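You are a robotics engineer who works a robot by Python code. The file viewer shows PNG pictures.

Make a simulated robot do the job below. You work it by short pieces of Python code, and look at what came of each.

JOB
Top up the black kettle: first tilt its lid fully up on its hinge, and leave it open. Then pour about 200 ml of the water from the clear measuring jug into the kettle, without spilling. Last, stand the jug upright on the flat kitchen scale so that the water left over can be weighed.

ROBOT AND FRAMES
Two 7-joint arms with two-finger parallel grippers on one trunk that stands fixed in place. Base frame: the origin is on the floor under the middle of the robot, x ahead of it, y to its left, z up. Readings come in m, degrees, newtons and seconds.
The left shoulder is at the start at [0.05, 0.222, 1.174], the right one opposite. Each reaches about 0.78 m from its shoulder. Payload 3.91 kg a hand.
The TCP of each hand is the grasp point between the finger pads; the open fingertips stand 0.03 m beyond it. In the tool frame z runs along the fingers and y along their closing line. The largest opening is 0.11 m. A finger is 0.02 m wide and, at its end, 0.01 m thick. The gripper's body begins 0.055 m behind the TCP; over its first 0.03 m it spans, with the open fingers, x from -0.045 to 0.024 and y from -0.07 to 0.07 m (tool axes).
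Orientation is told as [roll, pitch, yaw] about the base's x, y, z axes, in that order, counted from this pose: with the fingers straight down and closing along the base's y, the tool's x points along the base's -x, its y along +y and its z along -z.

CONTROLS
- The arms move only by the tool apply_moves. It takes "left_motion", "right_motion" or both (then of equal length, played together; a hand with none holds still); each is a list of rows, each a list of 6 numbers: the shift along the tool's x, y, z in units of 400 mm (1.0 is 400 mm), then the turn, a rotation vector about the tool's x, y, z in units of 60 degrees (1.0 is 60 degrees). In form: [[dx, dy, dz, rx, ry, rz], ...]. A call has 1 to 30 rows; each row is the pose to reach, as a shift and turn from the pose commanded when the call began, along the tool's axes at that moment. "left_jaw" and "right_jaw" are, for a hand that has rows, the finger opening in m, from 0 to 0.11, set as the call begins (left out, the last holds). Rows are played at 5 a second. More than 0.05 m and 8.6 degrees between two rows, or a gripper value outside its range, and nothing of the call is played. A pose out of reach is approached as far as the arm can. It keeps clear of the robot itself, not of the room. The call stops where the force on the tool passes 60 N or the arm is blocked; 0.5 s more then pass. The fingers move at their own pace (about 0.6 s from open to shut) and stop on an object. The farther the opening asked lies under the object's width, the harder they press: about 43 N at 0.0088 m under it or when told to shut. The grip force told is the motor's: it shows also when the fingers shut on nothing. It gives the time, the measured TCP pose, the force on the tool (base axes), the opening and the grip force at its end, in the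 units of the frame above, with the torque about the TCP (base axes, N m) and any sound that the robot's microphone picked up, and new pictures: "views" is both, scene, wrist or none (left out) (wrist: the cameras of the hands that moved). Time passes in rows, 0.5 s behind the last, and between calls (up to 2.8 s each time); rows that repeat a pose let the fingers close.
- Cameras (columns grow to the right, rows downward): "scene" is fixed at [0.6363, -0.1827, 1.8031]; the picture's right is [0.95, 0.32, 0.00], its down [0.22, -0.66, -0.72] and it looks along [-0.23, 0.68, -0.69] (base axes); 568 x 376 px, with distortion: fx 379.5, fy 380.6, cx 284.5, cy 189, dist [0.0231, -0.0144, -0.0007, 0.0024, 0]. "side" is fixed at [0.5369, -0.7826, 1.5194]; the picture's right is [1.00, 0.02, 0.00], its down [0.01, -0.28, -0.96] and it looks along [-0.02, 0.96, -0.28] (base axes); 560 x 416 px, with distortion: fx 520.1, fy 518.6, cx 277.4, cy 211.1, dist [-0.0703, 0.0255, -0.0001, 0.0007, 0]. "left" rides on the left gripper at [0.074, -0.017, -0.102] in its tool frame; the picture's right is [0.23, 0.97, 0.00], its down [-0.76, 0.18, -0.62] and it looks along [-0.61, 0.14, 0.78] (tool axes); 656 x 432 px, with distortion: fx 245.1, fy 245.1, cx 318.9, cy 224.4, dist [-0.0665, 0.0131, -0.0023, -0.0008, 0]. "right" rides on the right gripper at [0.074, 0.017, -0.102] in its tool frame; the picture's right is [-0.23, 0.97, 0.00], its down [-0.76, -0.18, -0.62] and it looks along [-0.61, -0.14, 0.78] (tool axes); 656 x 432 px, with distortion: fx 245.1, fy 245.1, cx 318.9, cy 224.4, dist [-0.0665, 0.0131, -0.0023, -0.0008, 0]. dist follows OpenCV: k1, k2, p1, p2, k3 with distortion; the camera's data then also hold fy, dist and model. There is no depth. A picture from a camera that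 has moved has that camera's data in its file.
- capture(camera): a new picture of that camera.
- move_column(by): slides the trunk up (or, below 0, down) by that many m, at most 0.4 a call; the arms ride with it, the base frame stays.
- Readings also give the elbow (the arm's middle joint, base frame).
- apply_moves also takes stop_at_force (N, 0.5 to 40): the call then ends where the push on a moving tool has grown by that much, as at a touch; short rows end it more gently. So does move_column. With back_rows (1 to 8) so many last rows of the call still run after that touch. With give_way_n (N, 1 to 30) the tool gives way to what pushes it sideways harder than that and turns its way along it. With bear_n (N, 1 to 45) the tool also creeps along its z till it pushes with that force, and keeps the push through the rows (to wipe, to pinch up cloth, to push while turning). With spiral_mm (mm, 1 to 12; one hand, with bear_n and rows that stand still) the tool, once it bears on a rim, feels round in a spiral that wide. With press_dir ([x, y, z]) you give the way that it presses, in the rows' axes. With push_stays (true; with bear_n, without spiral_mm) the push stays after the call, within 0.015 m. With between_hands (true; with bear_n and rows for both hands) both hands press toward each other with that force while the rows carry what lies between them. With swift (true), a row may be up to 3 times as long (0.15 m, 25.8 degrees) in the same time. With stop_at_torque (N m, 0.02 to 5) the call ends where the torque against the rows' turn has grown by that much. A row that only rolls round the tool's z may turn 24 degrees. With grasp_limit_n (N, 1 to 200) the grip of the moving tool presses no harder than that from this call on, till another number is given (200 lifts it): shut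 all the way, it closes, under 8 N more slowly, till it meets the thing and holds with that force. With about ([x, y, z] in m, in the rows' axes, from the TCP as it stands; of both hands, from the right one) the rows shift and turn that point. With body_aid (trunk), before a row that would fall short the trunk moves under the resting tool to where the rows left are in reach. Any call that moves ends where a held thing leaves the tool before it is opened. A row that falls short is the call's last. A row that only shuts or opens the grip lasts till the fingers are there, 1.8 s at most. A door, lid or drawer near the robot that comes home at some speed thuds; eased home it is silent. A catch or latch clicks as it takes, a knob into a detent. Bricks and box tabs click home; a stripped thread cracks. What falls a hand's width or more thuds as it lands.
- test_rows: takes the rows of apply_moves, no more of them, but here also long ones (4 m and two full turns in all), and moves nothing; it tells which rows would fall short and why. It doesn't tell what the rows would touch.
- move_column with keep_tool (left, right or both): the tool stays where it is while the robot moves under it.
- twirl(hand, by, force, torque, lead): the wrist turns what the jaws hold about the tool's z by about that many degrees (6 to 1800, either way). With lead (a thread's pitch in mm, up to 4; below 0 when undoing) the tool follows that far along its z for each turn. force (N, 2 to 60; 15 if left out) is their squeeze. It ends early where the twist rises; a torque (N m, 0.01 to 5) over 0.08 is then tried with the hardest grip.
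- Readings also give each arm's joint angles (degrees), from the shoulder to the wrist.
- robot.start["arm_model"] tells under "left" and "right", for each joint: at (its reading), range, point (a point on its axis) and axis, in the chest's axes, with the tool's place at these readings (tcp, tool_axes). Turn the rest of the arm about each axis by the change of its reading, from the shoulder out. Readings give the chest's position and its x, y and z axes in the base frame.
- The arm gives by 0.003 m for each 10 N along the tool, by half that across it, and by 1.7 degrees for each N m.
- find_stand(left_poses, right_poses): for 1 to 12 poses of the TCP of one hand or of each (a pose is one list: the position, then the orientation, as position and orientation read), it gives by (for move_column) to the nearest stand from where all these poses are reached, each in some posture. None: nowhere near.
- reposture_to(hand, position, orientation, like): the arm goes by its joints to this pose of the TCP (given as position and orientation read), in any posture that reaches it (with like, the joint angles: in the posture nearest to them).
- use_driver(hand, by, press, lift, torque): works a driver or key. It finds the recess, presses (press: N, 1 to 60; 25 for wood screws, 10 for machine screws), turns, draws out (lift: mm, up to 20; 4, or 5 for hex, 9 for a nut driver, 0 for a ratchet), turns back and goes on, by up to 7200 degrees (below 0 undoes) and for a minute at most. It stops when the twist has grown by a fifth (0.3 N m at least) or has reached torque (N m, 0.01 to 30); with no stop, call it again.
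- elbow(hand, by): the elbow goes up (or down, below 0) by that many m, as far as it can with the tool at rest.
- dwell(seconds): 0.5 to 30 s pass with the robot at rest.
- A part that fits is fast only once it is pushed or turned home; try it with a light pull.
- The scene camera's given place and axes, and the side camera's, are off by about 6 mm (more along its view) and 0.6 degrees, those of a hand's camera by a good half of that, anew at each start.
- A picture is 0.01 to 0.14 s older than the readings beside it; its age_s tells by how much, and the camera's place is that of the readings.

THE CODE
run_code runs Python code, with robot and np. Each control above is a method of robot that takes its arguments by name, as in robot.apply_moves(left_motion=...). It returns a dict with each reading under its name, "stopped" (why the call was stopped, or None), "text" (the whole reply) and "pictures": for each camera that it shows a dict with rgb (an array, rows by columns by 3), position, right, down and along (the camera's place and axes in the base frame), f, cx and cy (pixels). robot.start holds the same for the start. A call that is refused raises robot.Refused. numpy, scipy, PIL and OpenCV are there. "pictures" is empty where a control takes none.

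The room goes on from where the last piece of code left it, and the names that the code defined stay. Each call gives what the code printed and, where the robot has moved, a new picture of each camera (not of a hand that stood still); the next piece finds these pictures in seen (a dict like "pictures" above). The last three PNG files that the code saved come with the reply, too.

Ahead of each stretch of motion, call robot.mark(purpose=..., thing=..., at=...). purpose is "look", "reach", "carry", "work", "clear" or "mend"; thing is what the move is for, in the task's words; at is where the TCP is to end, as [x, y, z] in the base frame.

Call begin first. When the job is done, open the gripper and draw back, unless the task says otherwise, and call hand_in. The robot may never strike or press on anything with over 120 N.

Request:
begin()

```text
The code runs in /workdir/runs/start0.
time: 0.0
left_position: [0.1896, 0.2836, 1.3522]
left_orientation: [0.0, -0.1, 0.0]
left_ft_force: [-0.9, 0.2, -0.2]
left_wrist_torque: [-0.02, -0.03, -0.01]
left_opening: 0.11
left_finger_force: 0.1
left_joint angles: [25.8, 144.0, 20.8, 102.4, -22.0, 115.2, -153.2]
left_elbow: [-0.0394, 0.3869, 1.4055]
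right_position: [0.339, 0.0354, 1.3316]
right_orientation: [0.1, -0.1, 0.0]
right_ft_force: [-0.1, 0.1, -0.2]
right_wrist_torque: [0.0, 0.02, -0.03]
right_opening: 0.1101
right_finger_force: 0.3
right_joint angles: [134.9, 0.8, -81.1, 63.0, -50.5, 115.2, -104.9]
right_elbow: [0.2601, -0.2073, 1.3884]
trunk travel left (down, up): [-0.416, 0.066]
chest position: [0.0, 0.0002, 1.1744]
chest axes: [[1.0, 0.0002, 0.0], [-0.0002, 1.0, 0.0], [0.0, 0.0, 1.0]]
at 0 s; pictures: scene, right, left, side
```

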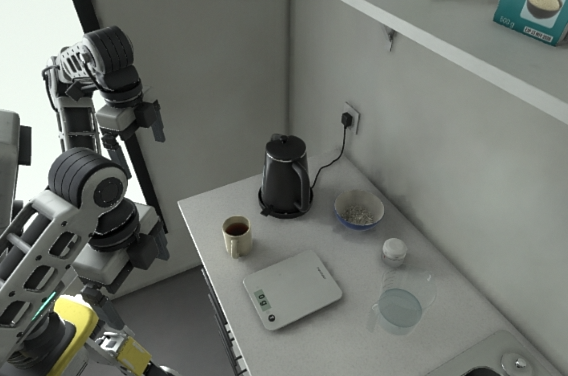

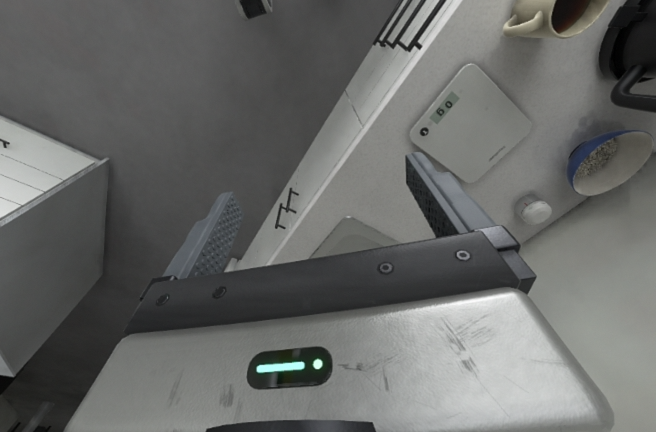

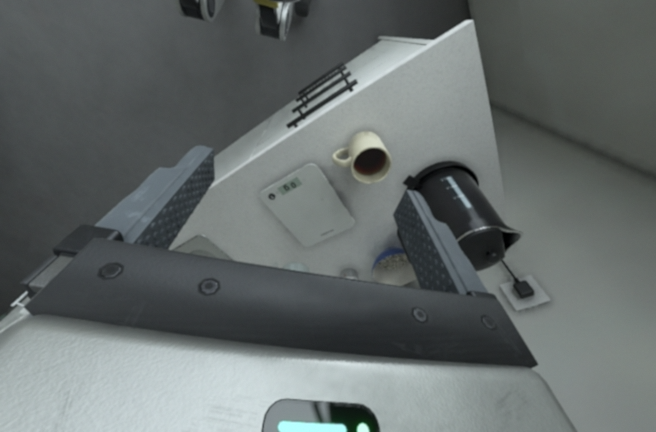

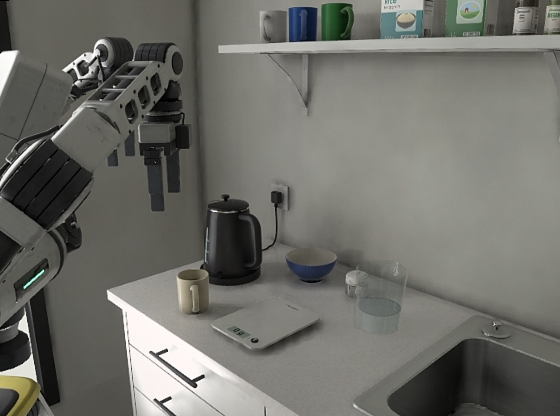

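```python
import cv2, os
from PIL import Image
S=robot.start
print(S.keys())
for k,p in S['pictures'].items():
    print(k,{a:b for a,b in p.items() if a!='rgb'})
print(S['arm_model'])
def crop(p,box,s,name):
    im=Image.fromarray(p['rgb'] if isinstance(p,dict) else p).crop(box)
    im=im.resize((int(im.width*s),int(im.height*s)),Image.BICUBIC); im.save(name); return im
P0=S['pictures']
crop(P0['scene'],(240,115,340,235),8,'a.png')
crop(P0['side'],(185,180,285,300),8,'b.png')
crop(P0['left'],(395,150,535,290),7,'c.png')
print(os.getcwd(), os.listdir('.'))
```

```text
dict_keys(['stopped', 'text', 'time', 'left_position', 'left_orientation', 'left_ft_force', 'left_wrist_torque', 'left_opening', 'left_finger_force', 'left_joint angles', 'left_elbow', 'right_position', 'right_orientation', 'right_ft_force', 'right_wrist_torque', 'right_opening', 'right_finger_force', 'right_joint angles', 'right_elbow', 'trunk travel left (down, up)', 'chest position', 'chest axes', 'pictures', 'arm_model'])
scene {'position': array([ 0.6363, -0.1827,  1.8031]), 'right': array([0.9484, 0.317 , 0.    ]), 'down': array([ 0.2199, -0.6579, -0.7202]), 'along': array([-0.2283,  0.6831, -0.6937]), 'f': 379.5, 'cx': 284.5, 'cy': 189.0, 'fy': 380.6, 'dist': array([ 0.0231, -0.0144, -0.0007,  0.0024,  0.    ]), 'model': 'radial', 'age_s': 0.033}
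right {'position': array([0.2653, 0.0537, 1.4352]), 'right': array([0.2257, 0.9742, 0.0029]), 'down': array([ 0.7622, -0.1785,  0.6223]), 'along': array([ 0.6067, -0.1382, -0.7829]), 'f': 245.1, 'cx': 318.9, 'cy': 224.4, 'fy': 245.1, 'dist': array([-0.0665,  0.0131, -0.0023, -0.0008,  0.    ]), 'model': 'radial', 'age_s': 0.026}
left {'position': array([0.1142, 0.2667, 1.4542]), 'right': array([-0.2266,  0.974 , -0.0016]), 'down': array([0.7613, 0.1781, 0.6234]), 'along': array([ 0.6074,  0.14  , -0.7819]), 'f': 245.1, 'cx': 318.9, 'cy': 224.4, 'fy': 245.1, 'dist': array([-0.0665,  0.0131, -0.0023, -0.0008,  0.    ]), 'model': 'radial', 'age_s': 0.034}
side {'position': array([ 0.5369, -0.7826,  1.5194]), 'right': array([0.9997, 0.0225, 0.    ]), 'down': array([ 0.0064, -0.2821, -0.9594]), 'along': array([-0.0216,  0.9591, -0.2822]), 'f': 520.1, 'cx': 277.4, 'cy': 211.1, 'fy': 518.6, 'dist': array([-0.0703,  0.0255, -0.0001,  0.0007,  0.    ]), 'model': 'radial', 'age_s': 0.053}
{'left': {'at': [25.85, 144.01, 20.84, 102.39, -22.0, 115.16, -153.23], 'range': [[-66.0, 170.0], [-23.0, 147.0], [-147.0, 147.0], [2.0, 144.0], [-164.0, 164.0], [-115.0, 115.0], [-172.0, 172.0]], 'point': [[0.05, 0.1578, 0.0], [0.05, 0.2222, 0.0], [0.0185, 0.2747, 0.065], [-0.04, 0.3914, 0.2286], [0.0308, 0.3641, 0.2846], [0.1891, 0.2843, 0.368], [0.1891, 0.2843, 0.313]], 'axis': [[0.0, -1.0, 0.0], [0.9, 0.0, 0.436], [0.3528, -0.5877, -0.7282], [0.5596, 0.7562, -0.3392], [-0.8082, 0.4072, -0.4255], [0.45, 0.893, -0.0002], [-0.0003, 0.0004, 1.0]], 'slides': [False, False, False, False, False, False, False], 'tcp': [0.1891, 0.2843, 0.178], 'tool_axes': [[-1.0, -0.0005, -0.0003], [-0.0005, 1.0, -0.0004], [0.0003, -0.0004, -1.0]]}, 'right': {'at': [134.92, 0.84, -81.13, 63.0, -50.46, 115.16, -104.92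], 'range': [[-66.0, 170.0], [-23.0, 147.0], [-147.0, 147.0], [2.0, 144.0], [-164.0, 164.0], [-115.0, 115.0], [-172.0, 172.0]], 'point': [[0.05, -0.1578, 0.0], [0.05, -0.2222, 0.0], [0.1132, -0.2235, 0.063], [0.2587, -0.2068, 0.2125], [0.2938, -0.1355, 0.2633], [0.3395, 0.0355, 0.3469], [0.3395, 0.0357, 0.2919]], 'axis': [[0.0, -1.0, 0.0], [0.7061, 0.0, -0.7081], [0.708, -0.0146, 0.706], [-0.6993, -0.1541, 0.698], [0.2335, 0.8737, 0.4268], [-0.9662, 0.2578, 0.001], [-0.0005, 0.002, -1.0]], 'slides': [False, False, False, False, False, False, False], 'tcp': [0.3394, 0.0359, 0.1569], 'tool_axes': [[-1.0, 0.0003, 0.0005], [0.0003, 1.0, 0.002], [-0.0005, 0.002, -1.0]]}}
/workdir/runs/start0 ['now.json', '.link', '.new', 'a.png', '.mark', 'c.png', '.shown', 'printed.txt', 'pics', 'b.png']
at 0 s; pictures: a.png, b.png, c.png
```

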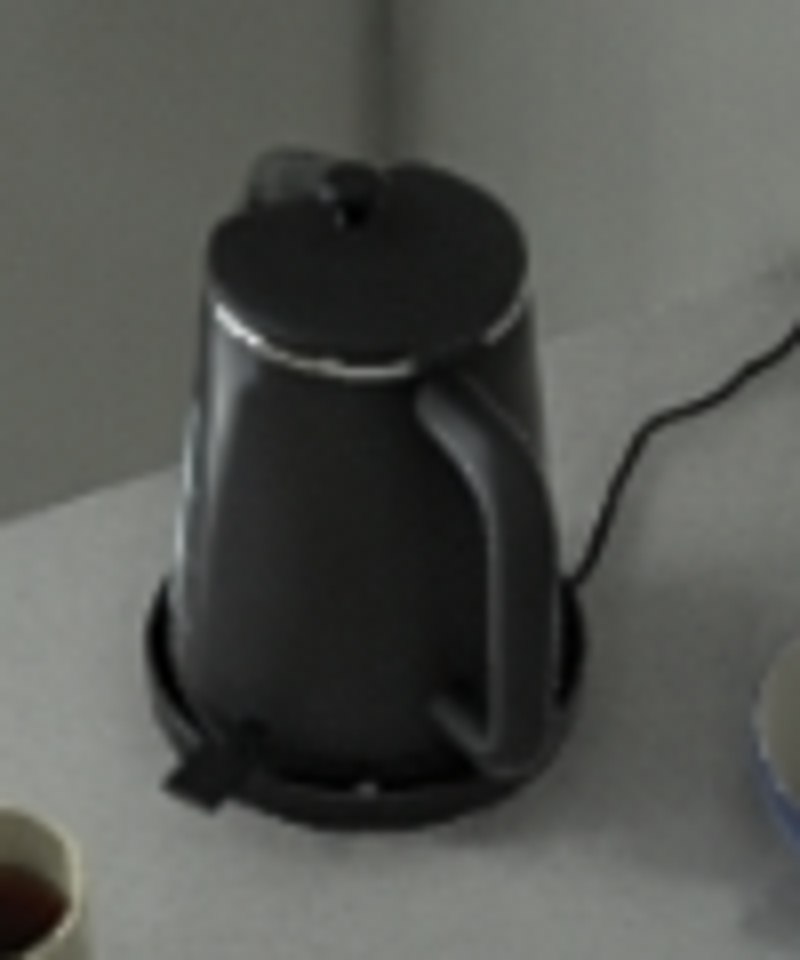

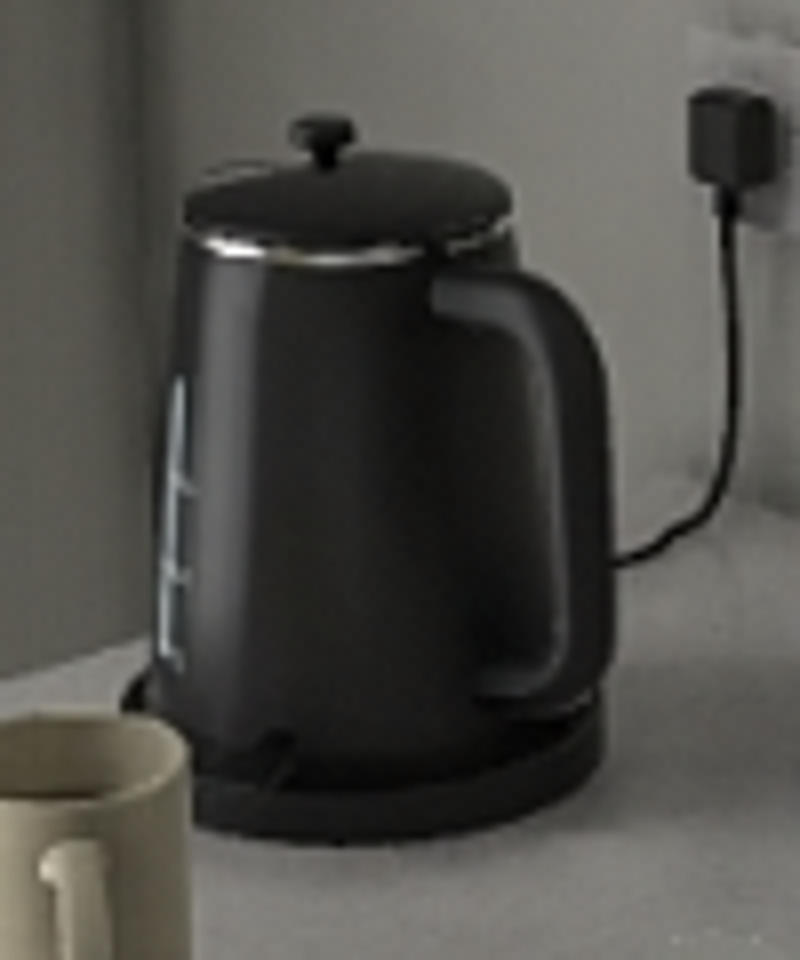

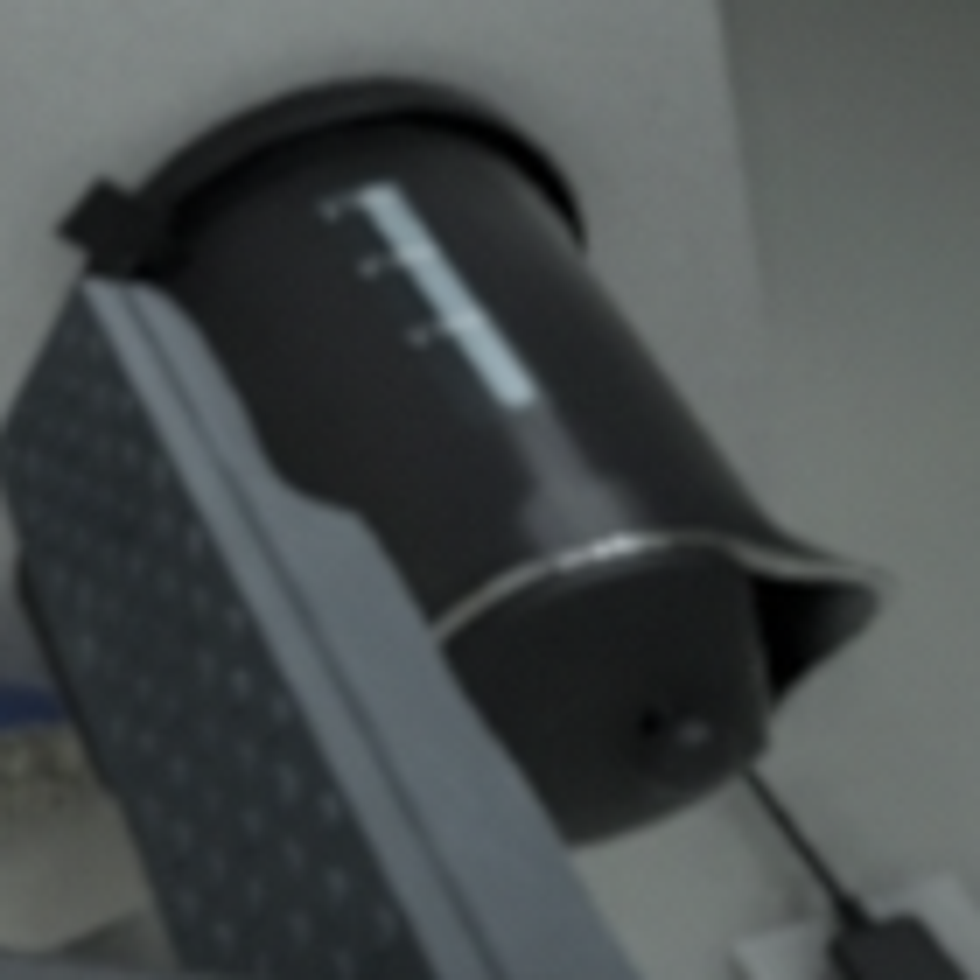

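```python
def avg(cam,n=8):
    ps=[robot.capture(camera=cam)['pictures'][cam] for i in range(n)]
    p=dict(ps[-1]); p['rgbf']=np.mean([q['rgb'].astype(float) for q in ps],0); p['rgb']=np.clip(p['rgbf']+.5,0,255).astype(np.uint8); return p
A={c:avg(c) for c in ['scene','side','left','right']}
def cropn(p,box,s,name,lo=None,hi=None,gam=1):
    a=p.get('rgbf',p['rgb']).astype(np.float32)[box[1]:box[3],box[0]:box[2]]
    if lo is None: lo=np.percentile(a,0.5)
    if hi is None: hi=np.percentile(a,99.8)
    a=cv2.resize(a,None,fx=s,fy=s,interpolation=cv2.INTER_CUBIC)
    a=(np.clip((a-lo)/(hi-lo),0,1)**gam*255).astype(np.uint8)
    if name: Image.fromarray(a).save(name)
    return a
cropn(A['scene'],(355,230,455,345),8,'a.png')
cropn(A['side'],(330,245,425,345),9,'b.png')
cropn(A['scene'],(160,100,568,376),3,'c.png');
```

```text
at 0 s; pictures: a.png, b.png, c.png
```

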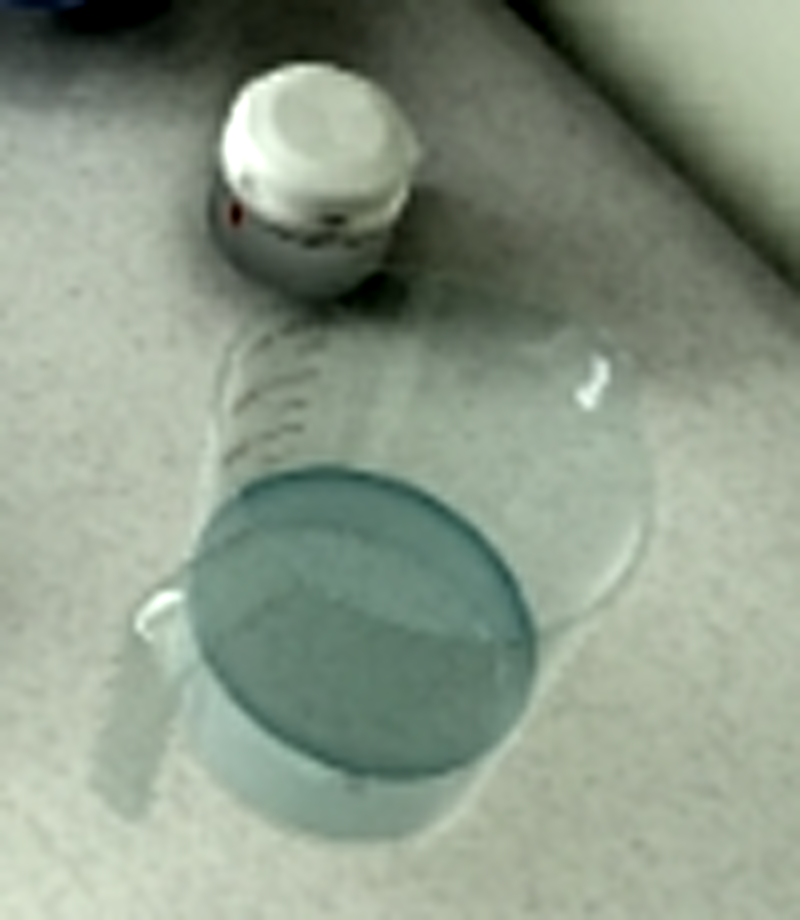

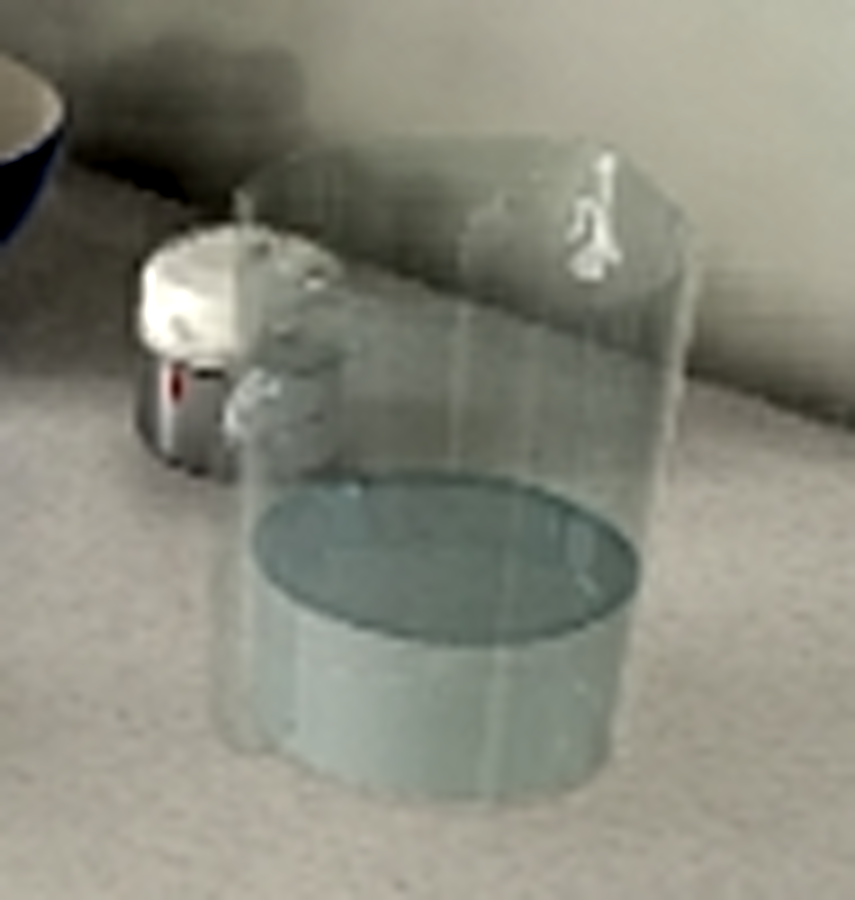

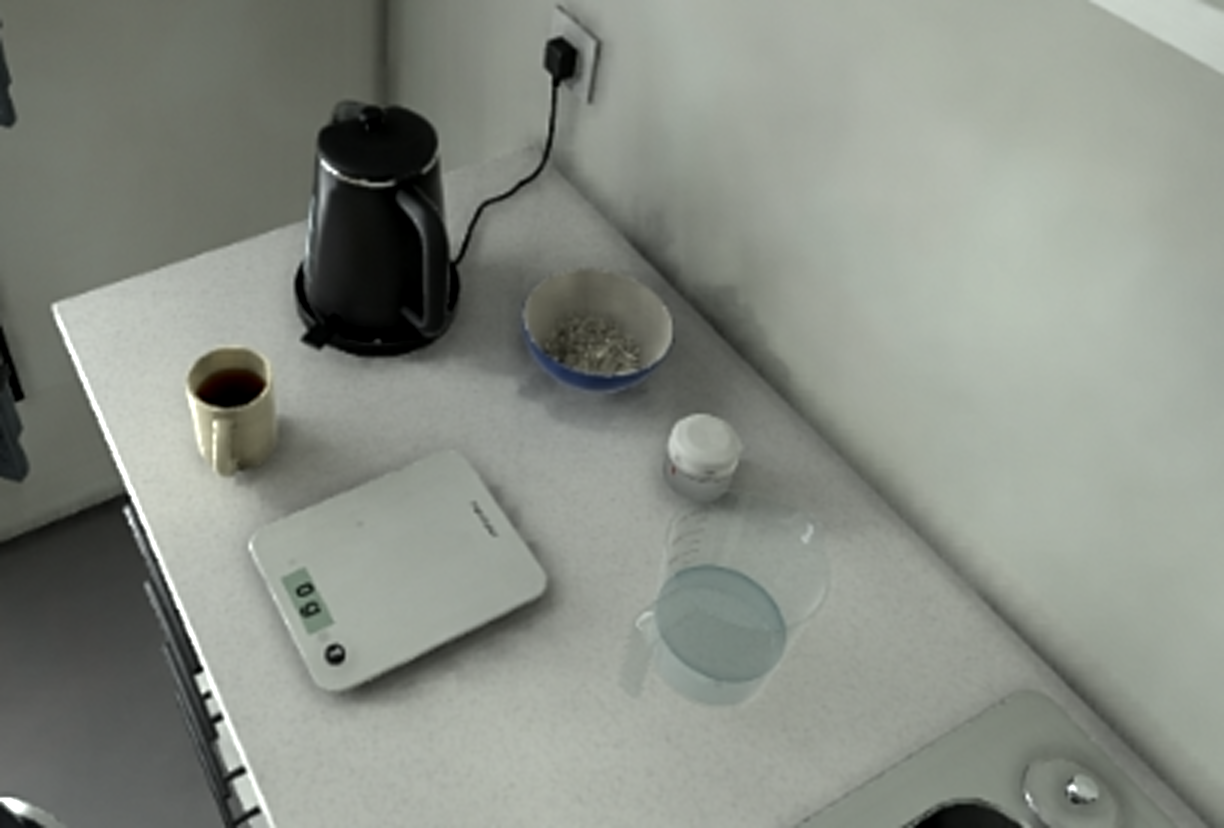

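```python
cropn(A['side'],(90,170,560,416),3,'a.png')
cropn(A['left'],(240,0,570,320),4,'b.png')
cropn(A['right'],(380,0,656,260),4,'c.png');
```

```text
at 0 s; pictures: a.png, b.png, c.png
```

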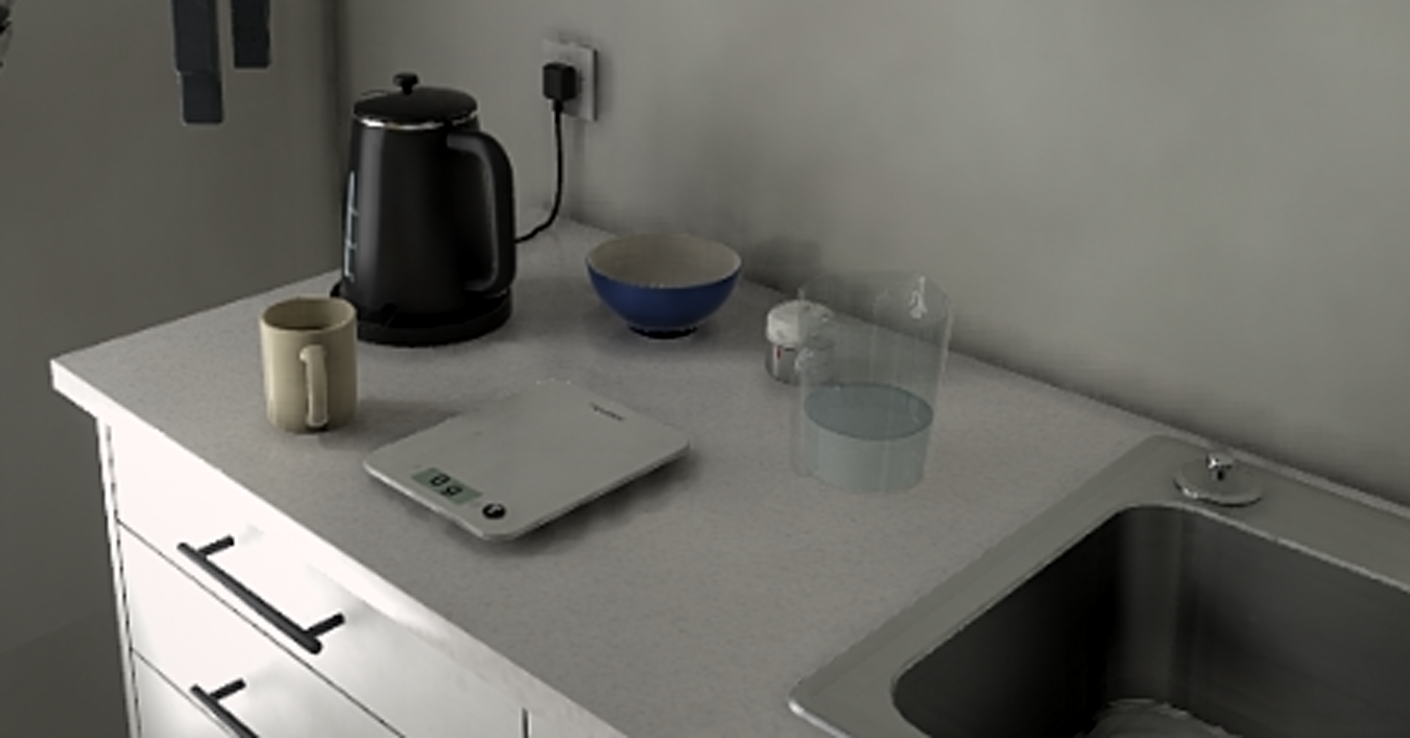

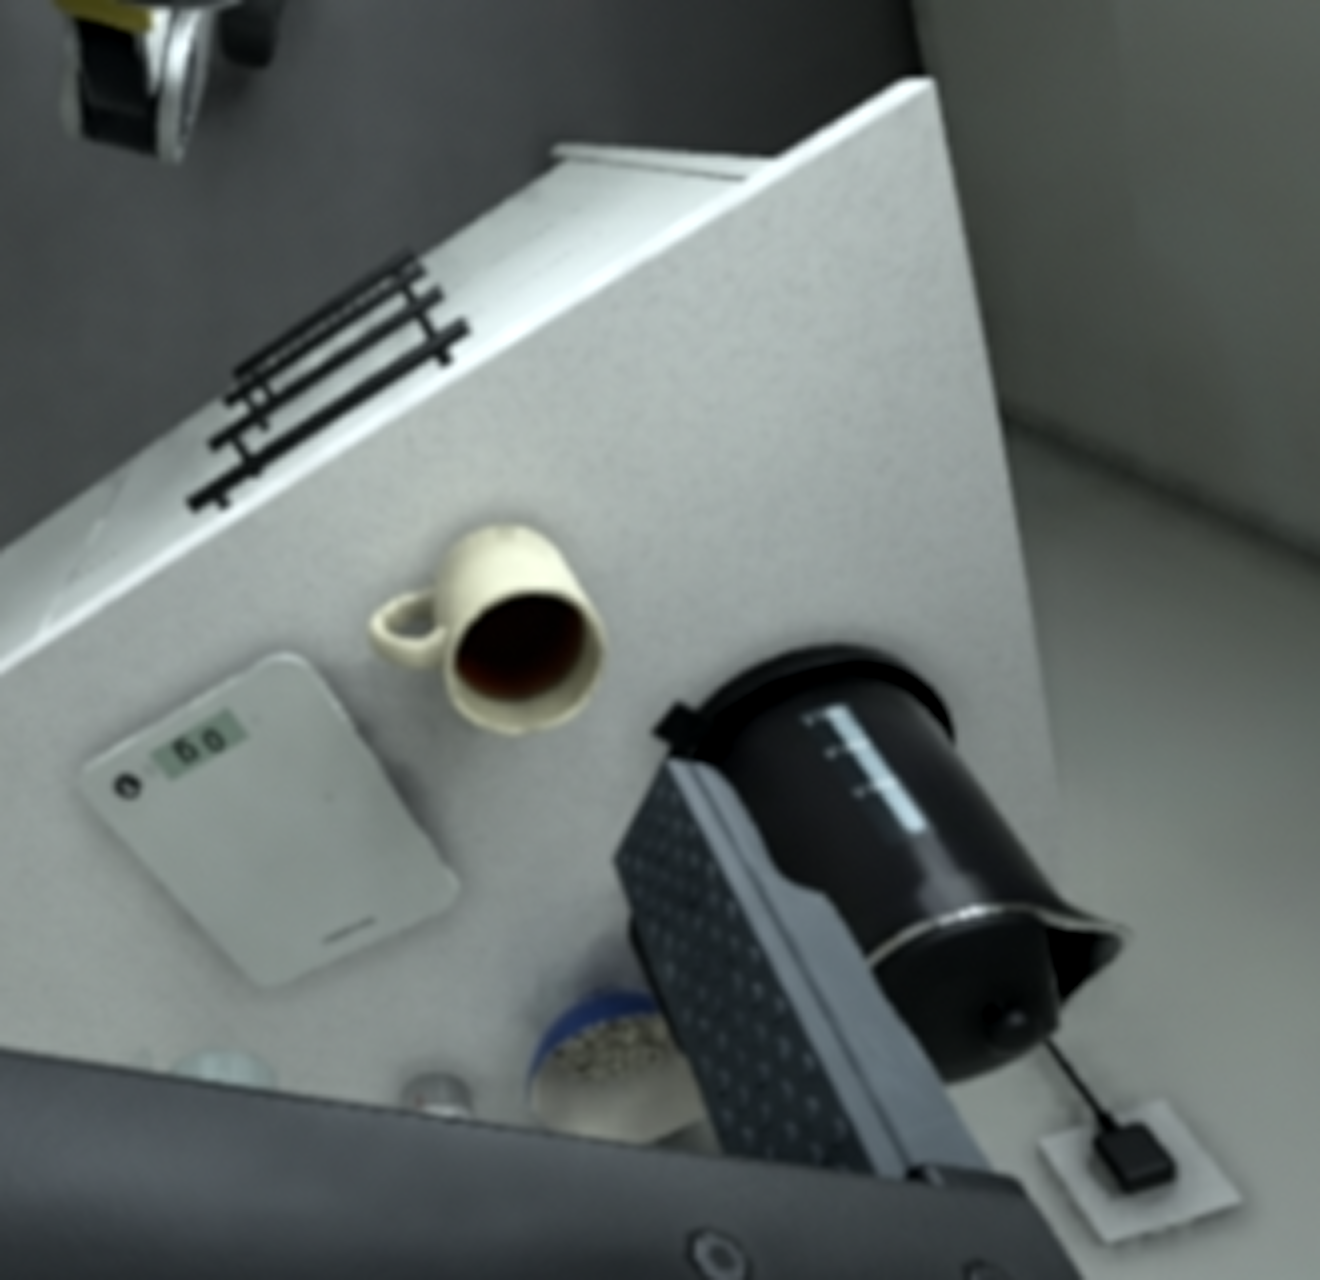

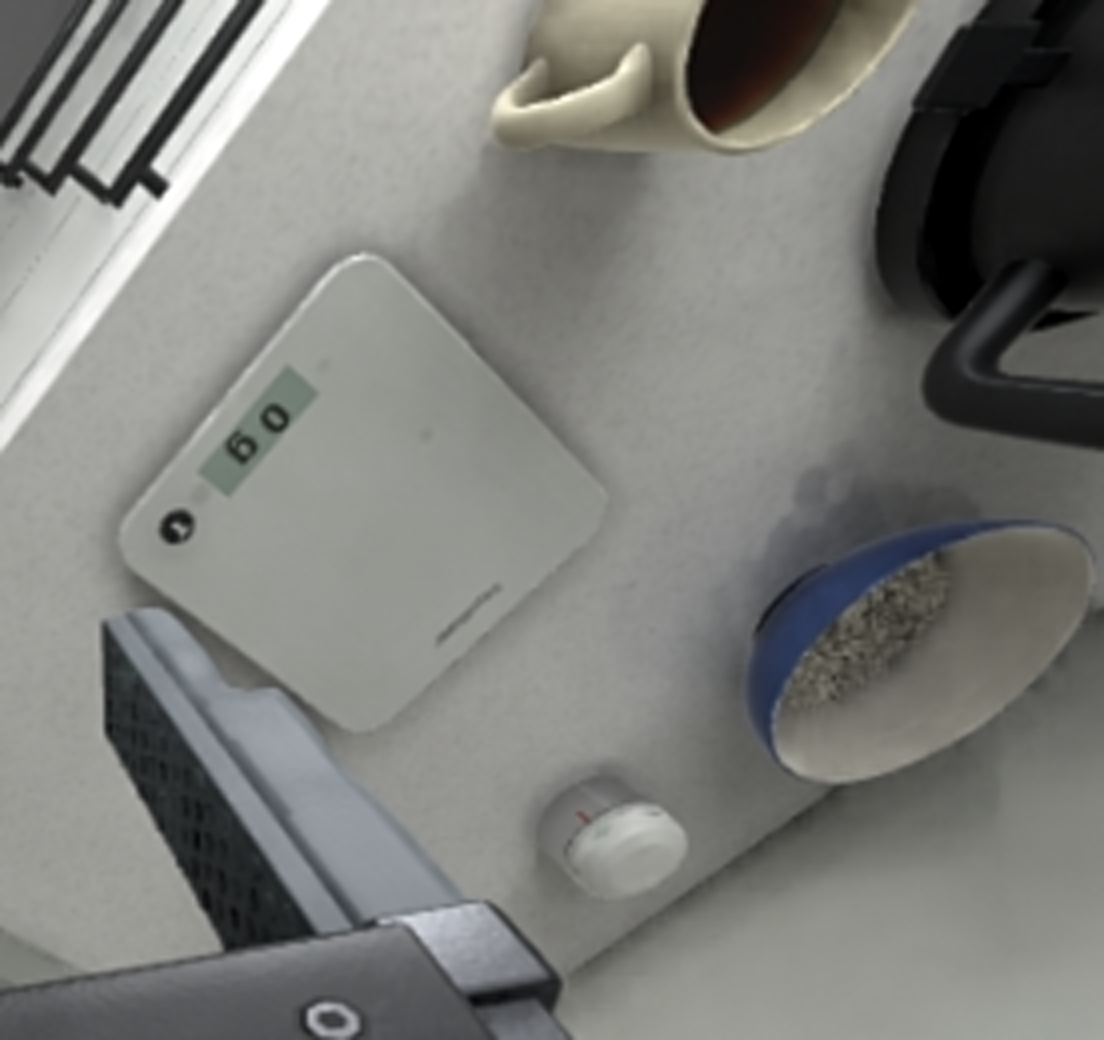

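```python
from scipy.spatial.transform import Rotation as Rot
from scipy.optimize import least_squares
np.set_printoptions(precision=4,suppress=True,linewidth=160)
def K(p): return np.array([[p['f'],0,p['cx']],[0,p.get('fy',p['f']),p['cy']],[0,0,1]])
def RC(p):
    M=np.array([p['right'],p['down'],p['along']]); u,s,vt=np.linalg.svd(M); return u@vt
def proj(p,X):
    X=np.atleast_2d(X).astype(float); c=(X-p['position'])@RC(p).T
    x=c[:,0]/c[:,2]; y=c[:,1]/c[:,2]; k1,k2,p1,p2,k3=p['dist']; r2=x*x+y*y; f=1+k1*r2+k2*r2*r2
    xd=x*f+2*p1*x*y+p2*(r2+2*x*x); yd=y*f+p1*(r2+2*y*y)+2*p2*x*y
    return np.c_[p['f']*xd+p['cx'],p['fy']*yd+p['cy']]
def ray(p,uv):
    q=cv2.undistortPointsIter(np.array(uv,float).reshape(-1,1,2),K(p),np.array(p['dist'],float),None,None,(3,100,1e-10)).reshape(-1,2)
    d=np.c_[q,np.ones(len(q))]@RC(p); d/=np.linalg.norm(d,axis=1)[:,None]; return d.squeeze()
def onz(p,uv,z):
    d=np.atleast_2d(ray(p,uv)); return (p['position']+d*((z-p['position'][2])/d[:,2])[:,None]).squeeze()
def tri(obs):
    M=np.zeros((3,3)); b=np.zeros(3)
    for p,uv in obs:
        d=ray(p,uv); Q=np.eye(3)-np.outer(d,d); M+=Q; b+=Q@p['position']
    return np.linalg.solve(M,b)
def px(o,s,X): return np.array(o)+(np.array(X,float)+.5)/s-.5
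sc=lambda *X:px((160,100),3,X); sd=lambda *X:px((90,170),3,X); lf=lambda *X:px((240,0),4,X); rt=lambda *X:px((380,0),4,X)
F={'button':{'scene':sc(335,654),'side':sd(494,511),'left':lf(127,786),'right':rt(177,526)},
'0':{'scene':sc(305,591),'side':sd(438,481),'left':lf(214,741),'right':rt(275,418)},
'g':{'scene':sc(311,609),'side':sd(453,490),'left':lf(186,750),'right':rt(241,447)},
'logo':{'scene':sc(484,519),'side':sd(607,412),'left':lf(349,930),'right':rt(469,614)},
'corner':{'scene':sc(55,305),'side':sd(53,361),'left':lf(935,83)},
'red':{'scene':px((355,230),8,(236,214)),'side':px((330,245),9,(177,381)),'left':lf(420,1100),'right':rt(584,817)},
'knob':{'scene':px((240,115),8,(351,178)),'side':px((185,180),8,(323,125)),'left':px((395,150),7,(690,745))},
'plug':{'scene':sc(560,58),'side':sd(559,80),'left':lf(1135,1157)},
'hnear':{'side':sd(316,648),'left':lf(190,505),'right':rt(112,202)},
'hfar':{'side':sd(183,547),'left':lf(467,326)},
'pnear':{'side':sd(340,618),'left':lf(225,507),'right':rt(163,190)},
'pfar':{'side':sd(230,541),'left':lf(447,363)},
'plugsink':{'scene':sc(1080,788),'side':sd(1218,459)},
}
for k,o in F.items():
    X=tri([(A[c],uv) for c,uv in o.items()]); print(k,X,{c:(proj(A[c],X)[0]-uv).round(1) for c,uv in o.items()})
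cropn(A['scene'],(60,60,200,330),4,'a.png',gam=.7)
cropn(A['side'],(95,100,215,225),8,'b.png',gam=.7);
```

```text
button [0.4635 0.2287 0.9301] {'scene': array([-0.5,  3.1]), 'side': array([ 0.1, -2. ]), 'left': array([1.8, 1.5]), 'right': array([-0.6, -1.9])}
0 [0.4196 0.2758 0.9282] {'scene': array([-0.3,  2.7]), 'side': array([ 0.9, -2.1]), 'left': array([1.4, 1.1]), 'right': array([-0.7, -2.6])}
g [0.4307 0.2607 0.9285] {'scene': array([-0.4,  3.1]), 'side': array([ 0.1, -1.8]), 'left': array([1.6, 1.6]), 'right': array([-0.3, -2.3])}
logo [0.5472 0.393  0.9287] {'scene': array([0.1, 2.8]), 'side': array([ 0.2, -1.9]), 'left': array([1.2, 1. ]), 'right': array([-0.3, -1.9])}
corner [0.0252 0.5351 0.8983] {'scene': array([0.3, 1.3]), 'side': array([-1.1, -0.7]), 'left': array([1.1, 1.2])}
red [0.6996 0.4906 0.9405] {'scene': array([0.3, 3. ]), 'side': array([ 0. , -1.9]), 'left': array([0.9, 0.9]), 'right': array([ 0.1, -1.6])}
knob [0.3529 0.6598 1.146 ] {'scene': array([0.5, 2.4]), 'side': array([-0.2, -1.4]), 'left': array([2.1, 0.1])}
plug [0.4931 0.9106 1.0789] {'scene': array([0.8, 1.8]), 'side': array([-0.3, -1.6]), 'left': array([ 0.9, -0.8])}
hnear [0.3261 0.2327 0.802 ] {'side': array([ 0.5, -0.4]), 'left': array([1.1, 2.2]), 'right': array([-2.3, -2.5])}
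hfar [0.1836 0.3734 0.7989] {'side': array([-0.9,  0.3]), 'left': array([0.1, 1.1])}
pnear [0.3292 0.2589 0.8062] {'side': array([-4.4,  1.4]), 'left': array([1.9, 5.6]), 'right': array([-2.2, -0.7])}
pfar [0.2148 0.3712 0.803 ] {'side': array([-4.9,  1.6]), 'left': array([0.5, 5.8])}
plugsink [1.0276 0.3189 0.9224] {'scene': array([0.7, 0.3]), 'side': array([-0.6,  0. ])}
at 0 s; pictures: a.png, b.png
```

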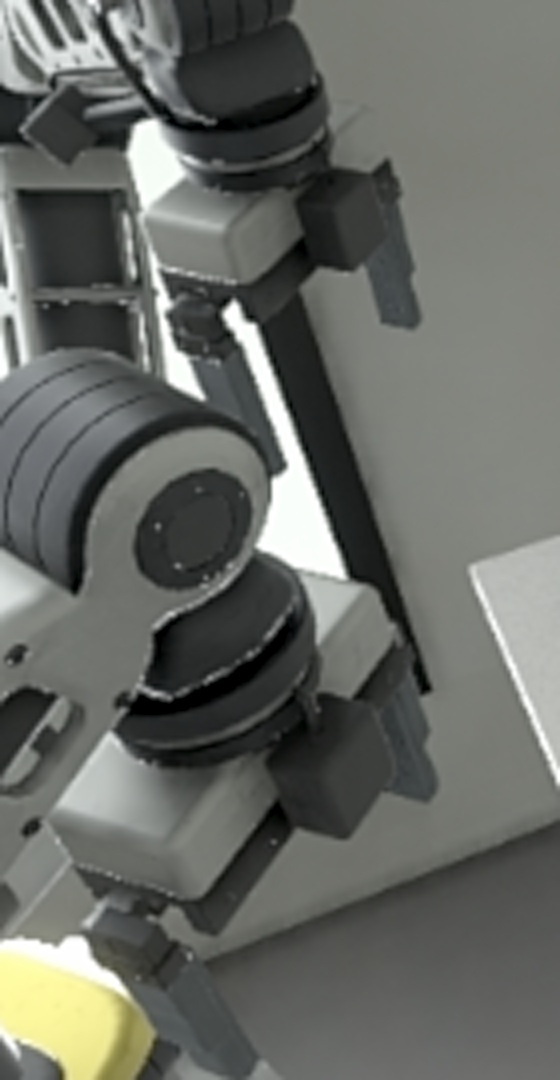

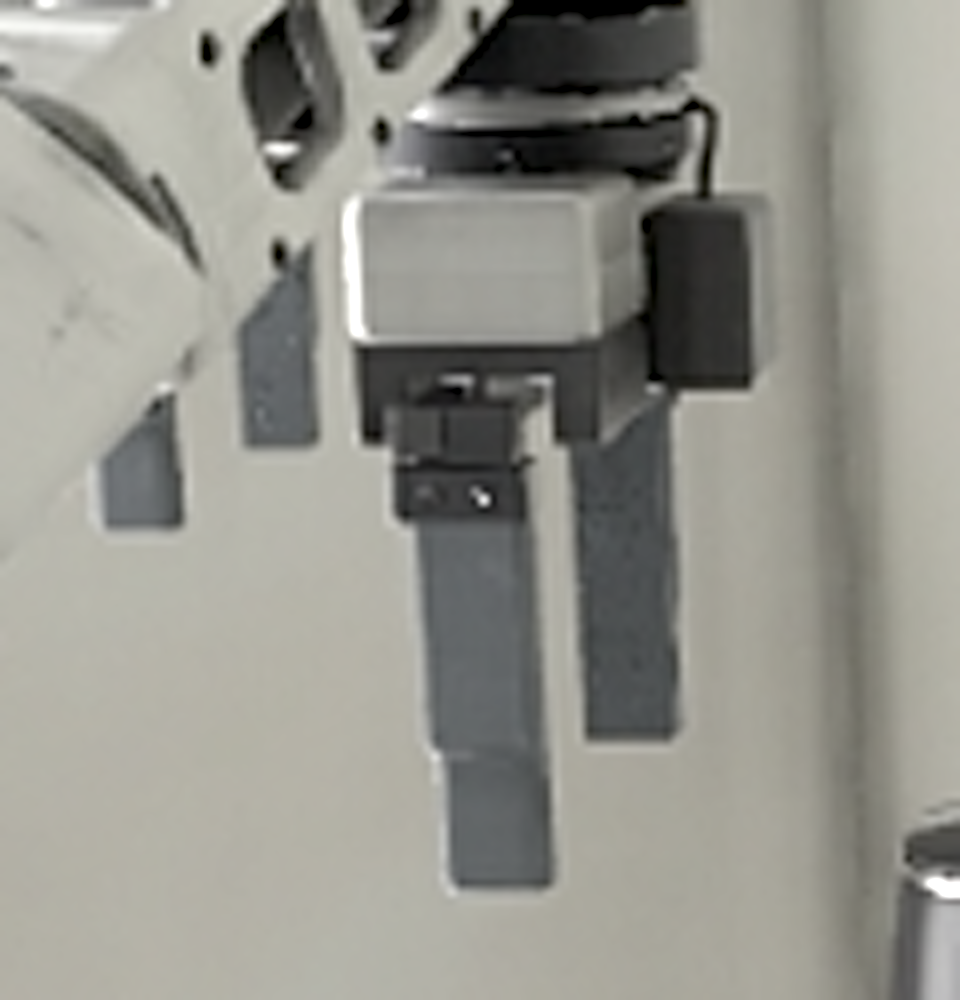

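```python
R0=np.diag([-1.,1,-1])
def o2R(o): return Rot.from_euler('xyz',o,degrees=True).as_matrix()@R0
def R2o(R): return Rot.from_matrix(R@R0.T).as_euler('xyz',degrees=True)
def pose(r,h): return np.array(r[h+'_position'],float),o2R(r[h+'_orientation'])
def tips(r,h):
    p,R=pose(r,h); w=r[h+'_opening']/2; out=[]
    for s in (1,-1):
        out.append(np.array([[x,s*y,0.03] for x,y in [(.01,w),(-.01,w),(-.01,w+.01),(.01,w+.01),(.01,w)]])@R.T+p)
    return out
def over(p,box,s,curves,name,pts=[],**kw):
    a=cropn(p,box,s,None,**kw).copy()
    cols=[(255,0,0),(0,255,0),(0,128,255),(255,255,0),(255,0,255),(0,255,255)]
    for i,c in enumerate(curves):
        uv=(proj(p,c)-box[:2]+.5)*s-.5
        cv2.polylines(a,[np.round(np.clip(uv,-1e5,1e5)*16).astype(np.int32)],False,cols[i%6],1,cv2.LINE_AA,4)
    for i,c in enumerate(pts):
        uv=(proj(p,c)[0]-box[:2]+.5)*s-.5
        cv2.drawMarker(a,tuple(int(v) for v in np.round(uv)),cols[i%6],cv2.MARKER_CROSS,12,1)
    if name: Image.fromarray(a).save(name)
    return a
T=tips(S,'left')+tips(S,'right')
over(A['scene'],(100,110,190,345),5,T,'a.png',gam=.7)
over(A['side'],(95,130,215,225),8,T,'b.png',gam=.7)
a=over(A['left'],(140,130,480,260),4,T[:2],None,gam=.7);b=over(A['right'],(140,130,480,260),4,T[2:],None,gam=.7)
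Image.fromarray(np.vstack([a,b])).save('c.png')
```

```text
at 0 s; pictures: a.png, b.png, c.png
```

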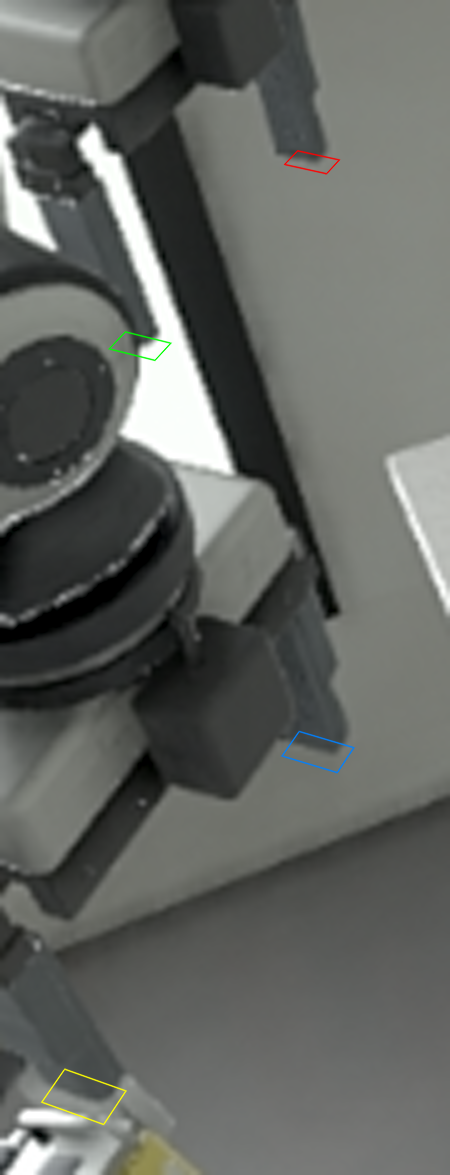

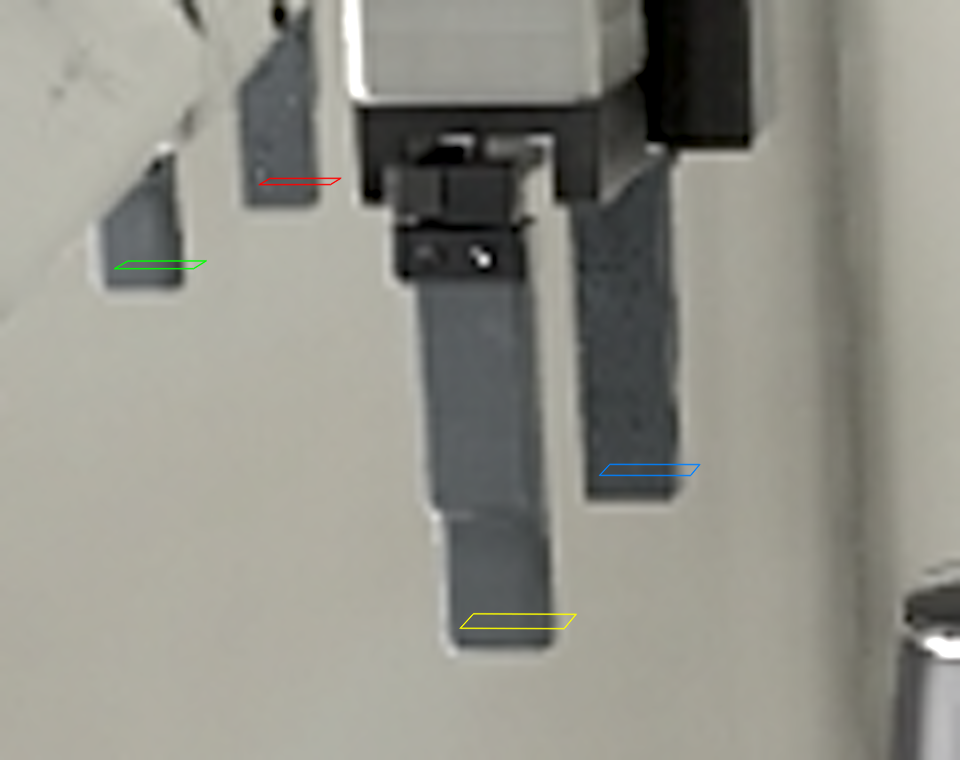

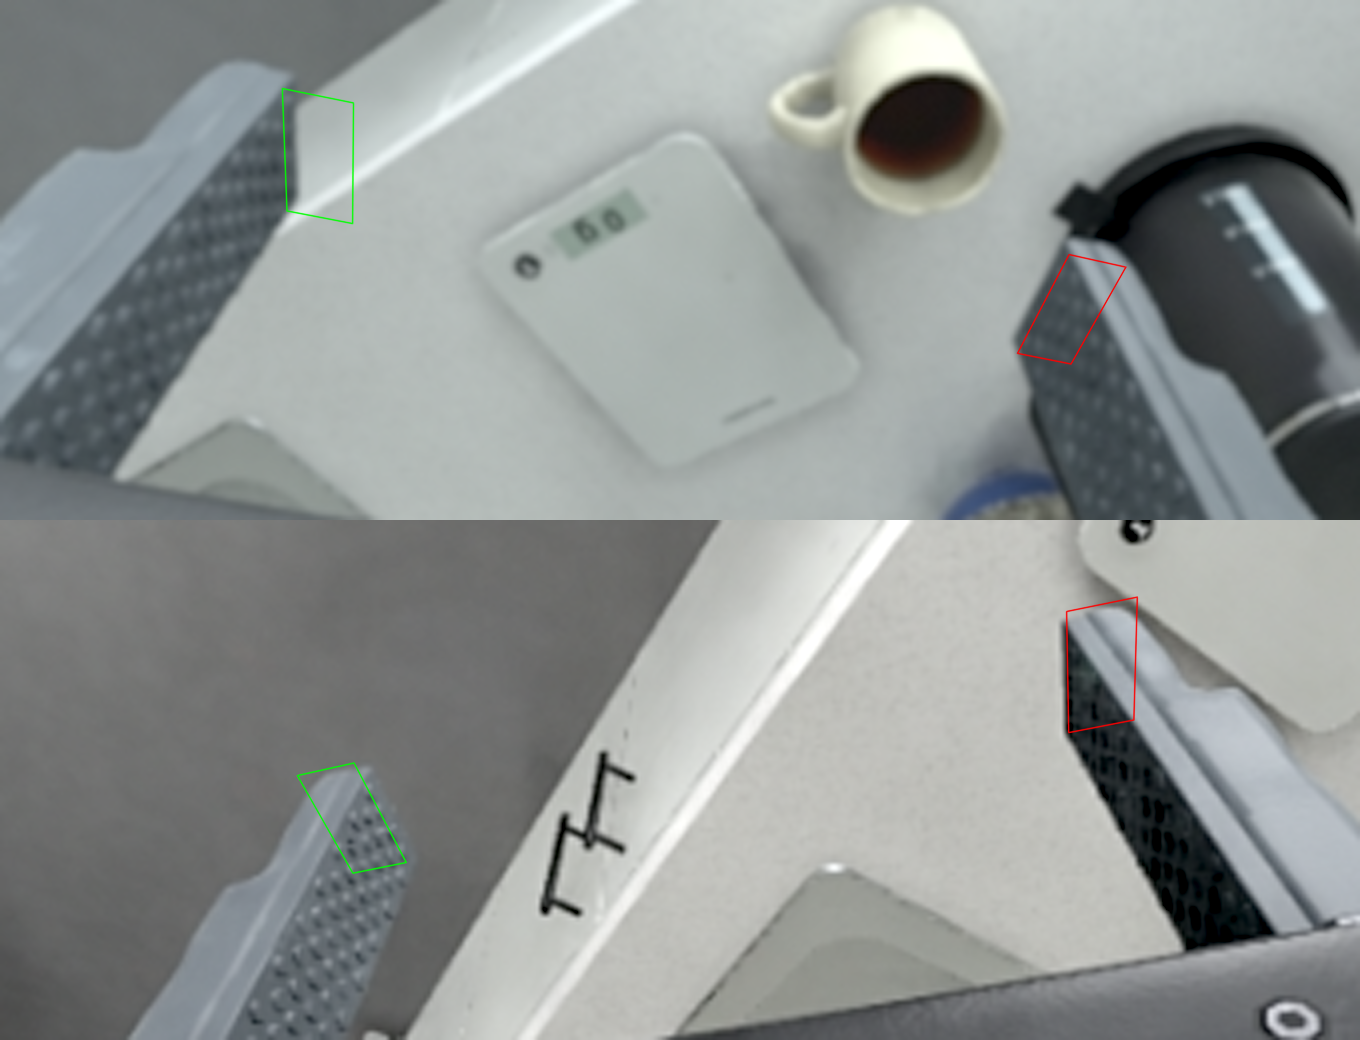

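```python
cropn(A['left'],(80,130,540,350),3,'a.png',gam=.7)
cropn(A['right'],(110,130,570,350),3,'b.png',gam=.7);
t=[cropn(A['left'],(185,135,235,195),10,None,gam=.7),cropn(A['left'],(380,175,430,235),10,None,gam=.7)]
u=[cropn(A['right'],(205,180,255,240),10,None,gam=.7),cropn(A['right'],(390,140,440,200),10,None,gam=.7)]
Image.fromarray(np.vstack([np.hstack(t),np.hstack(u)])).save('c.png')
```

```text
at 0 s; pictures: a.png, b.png, c.png
```

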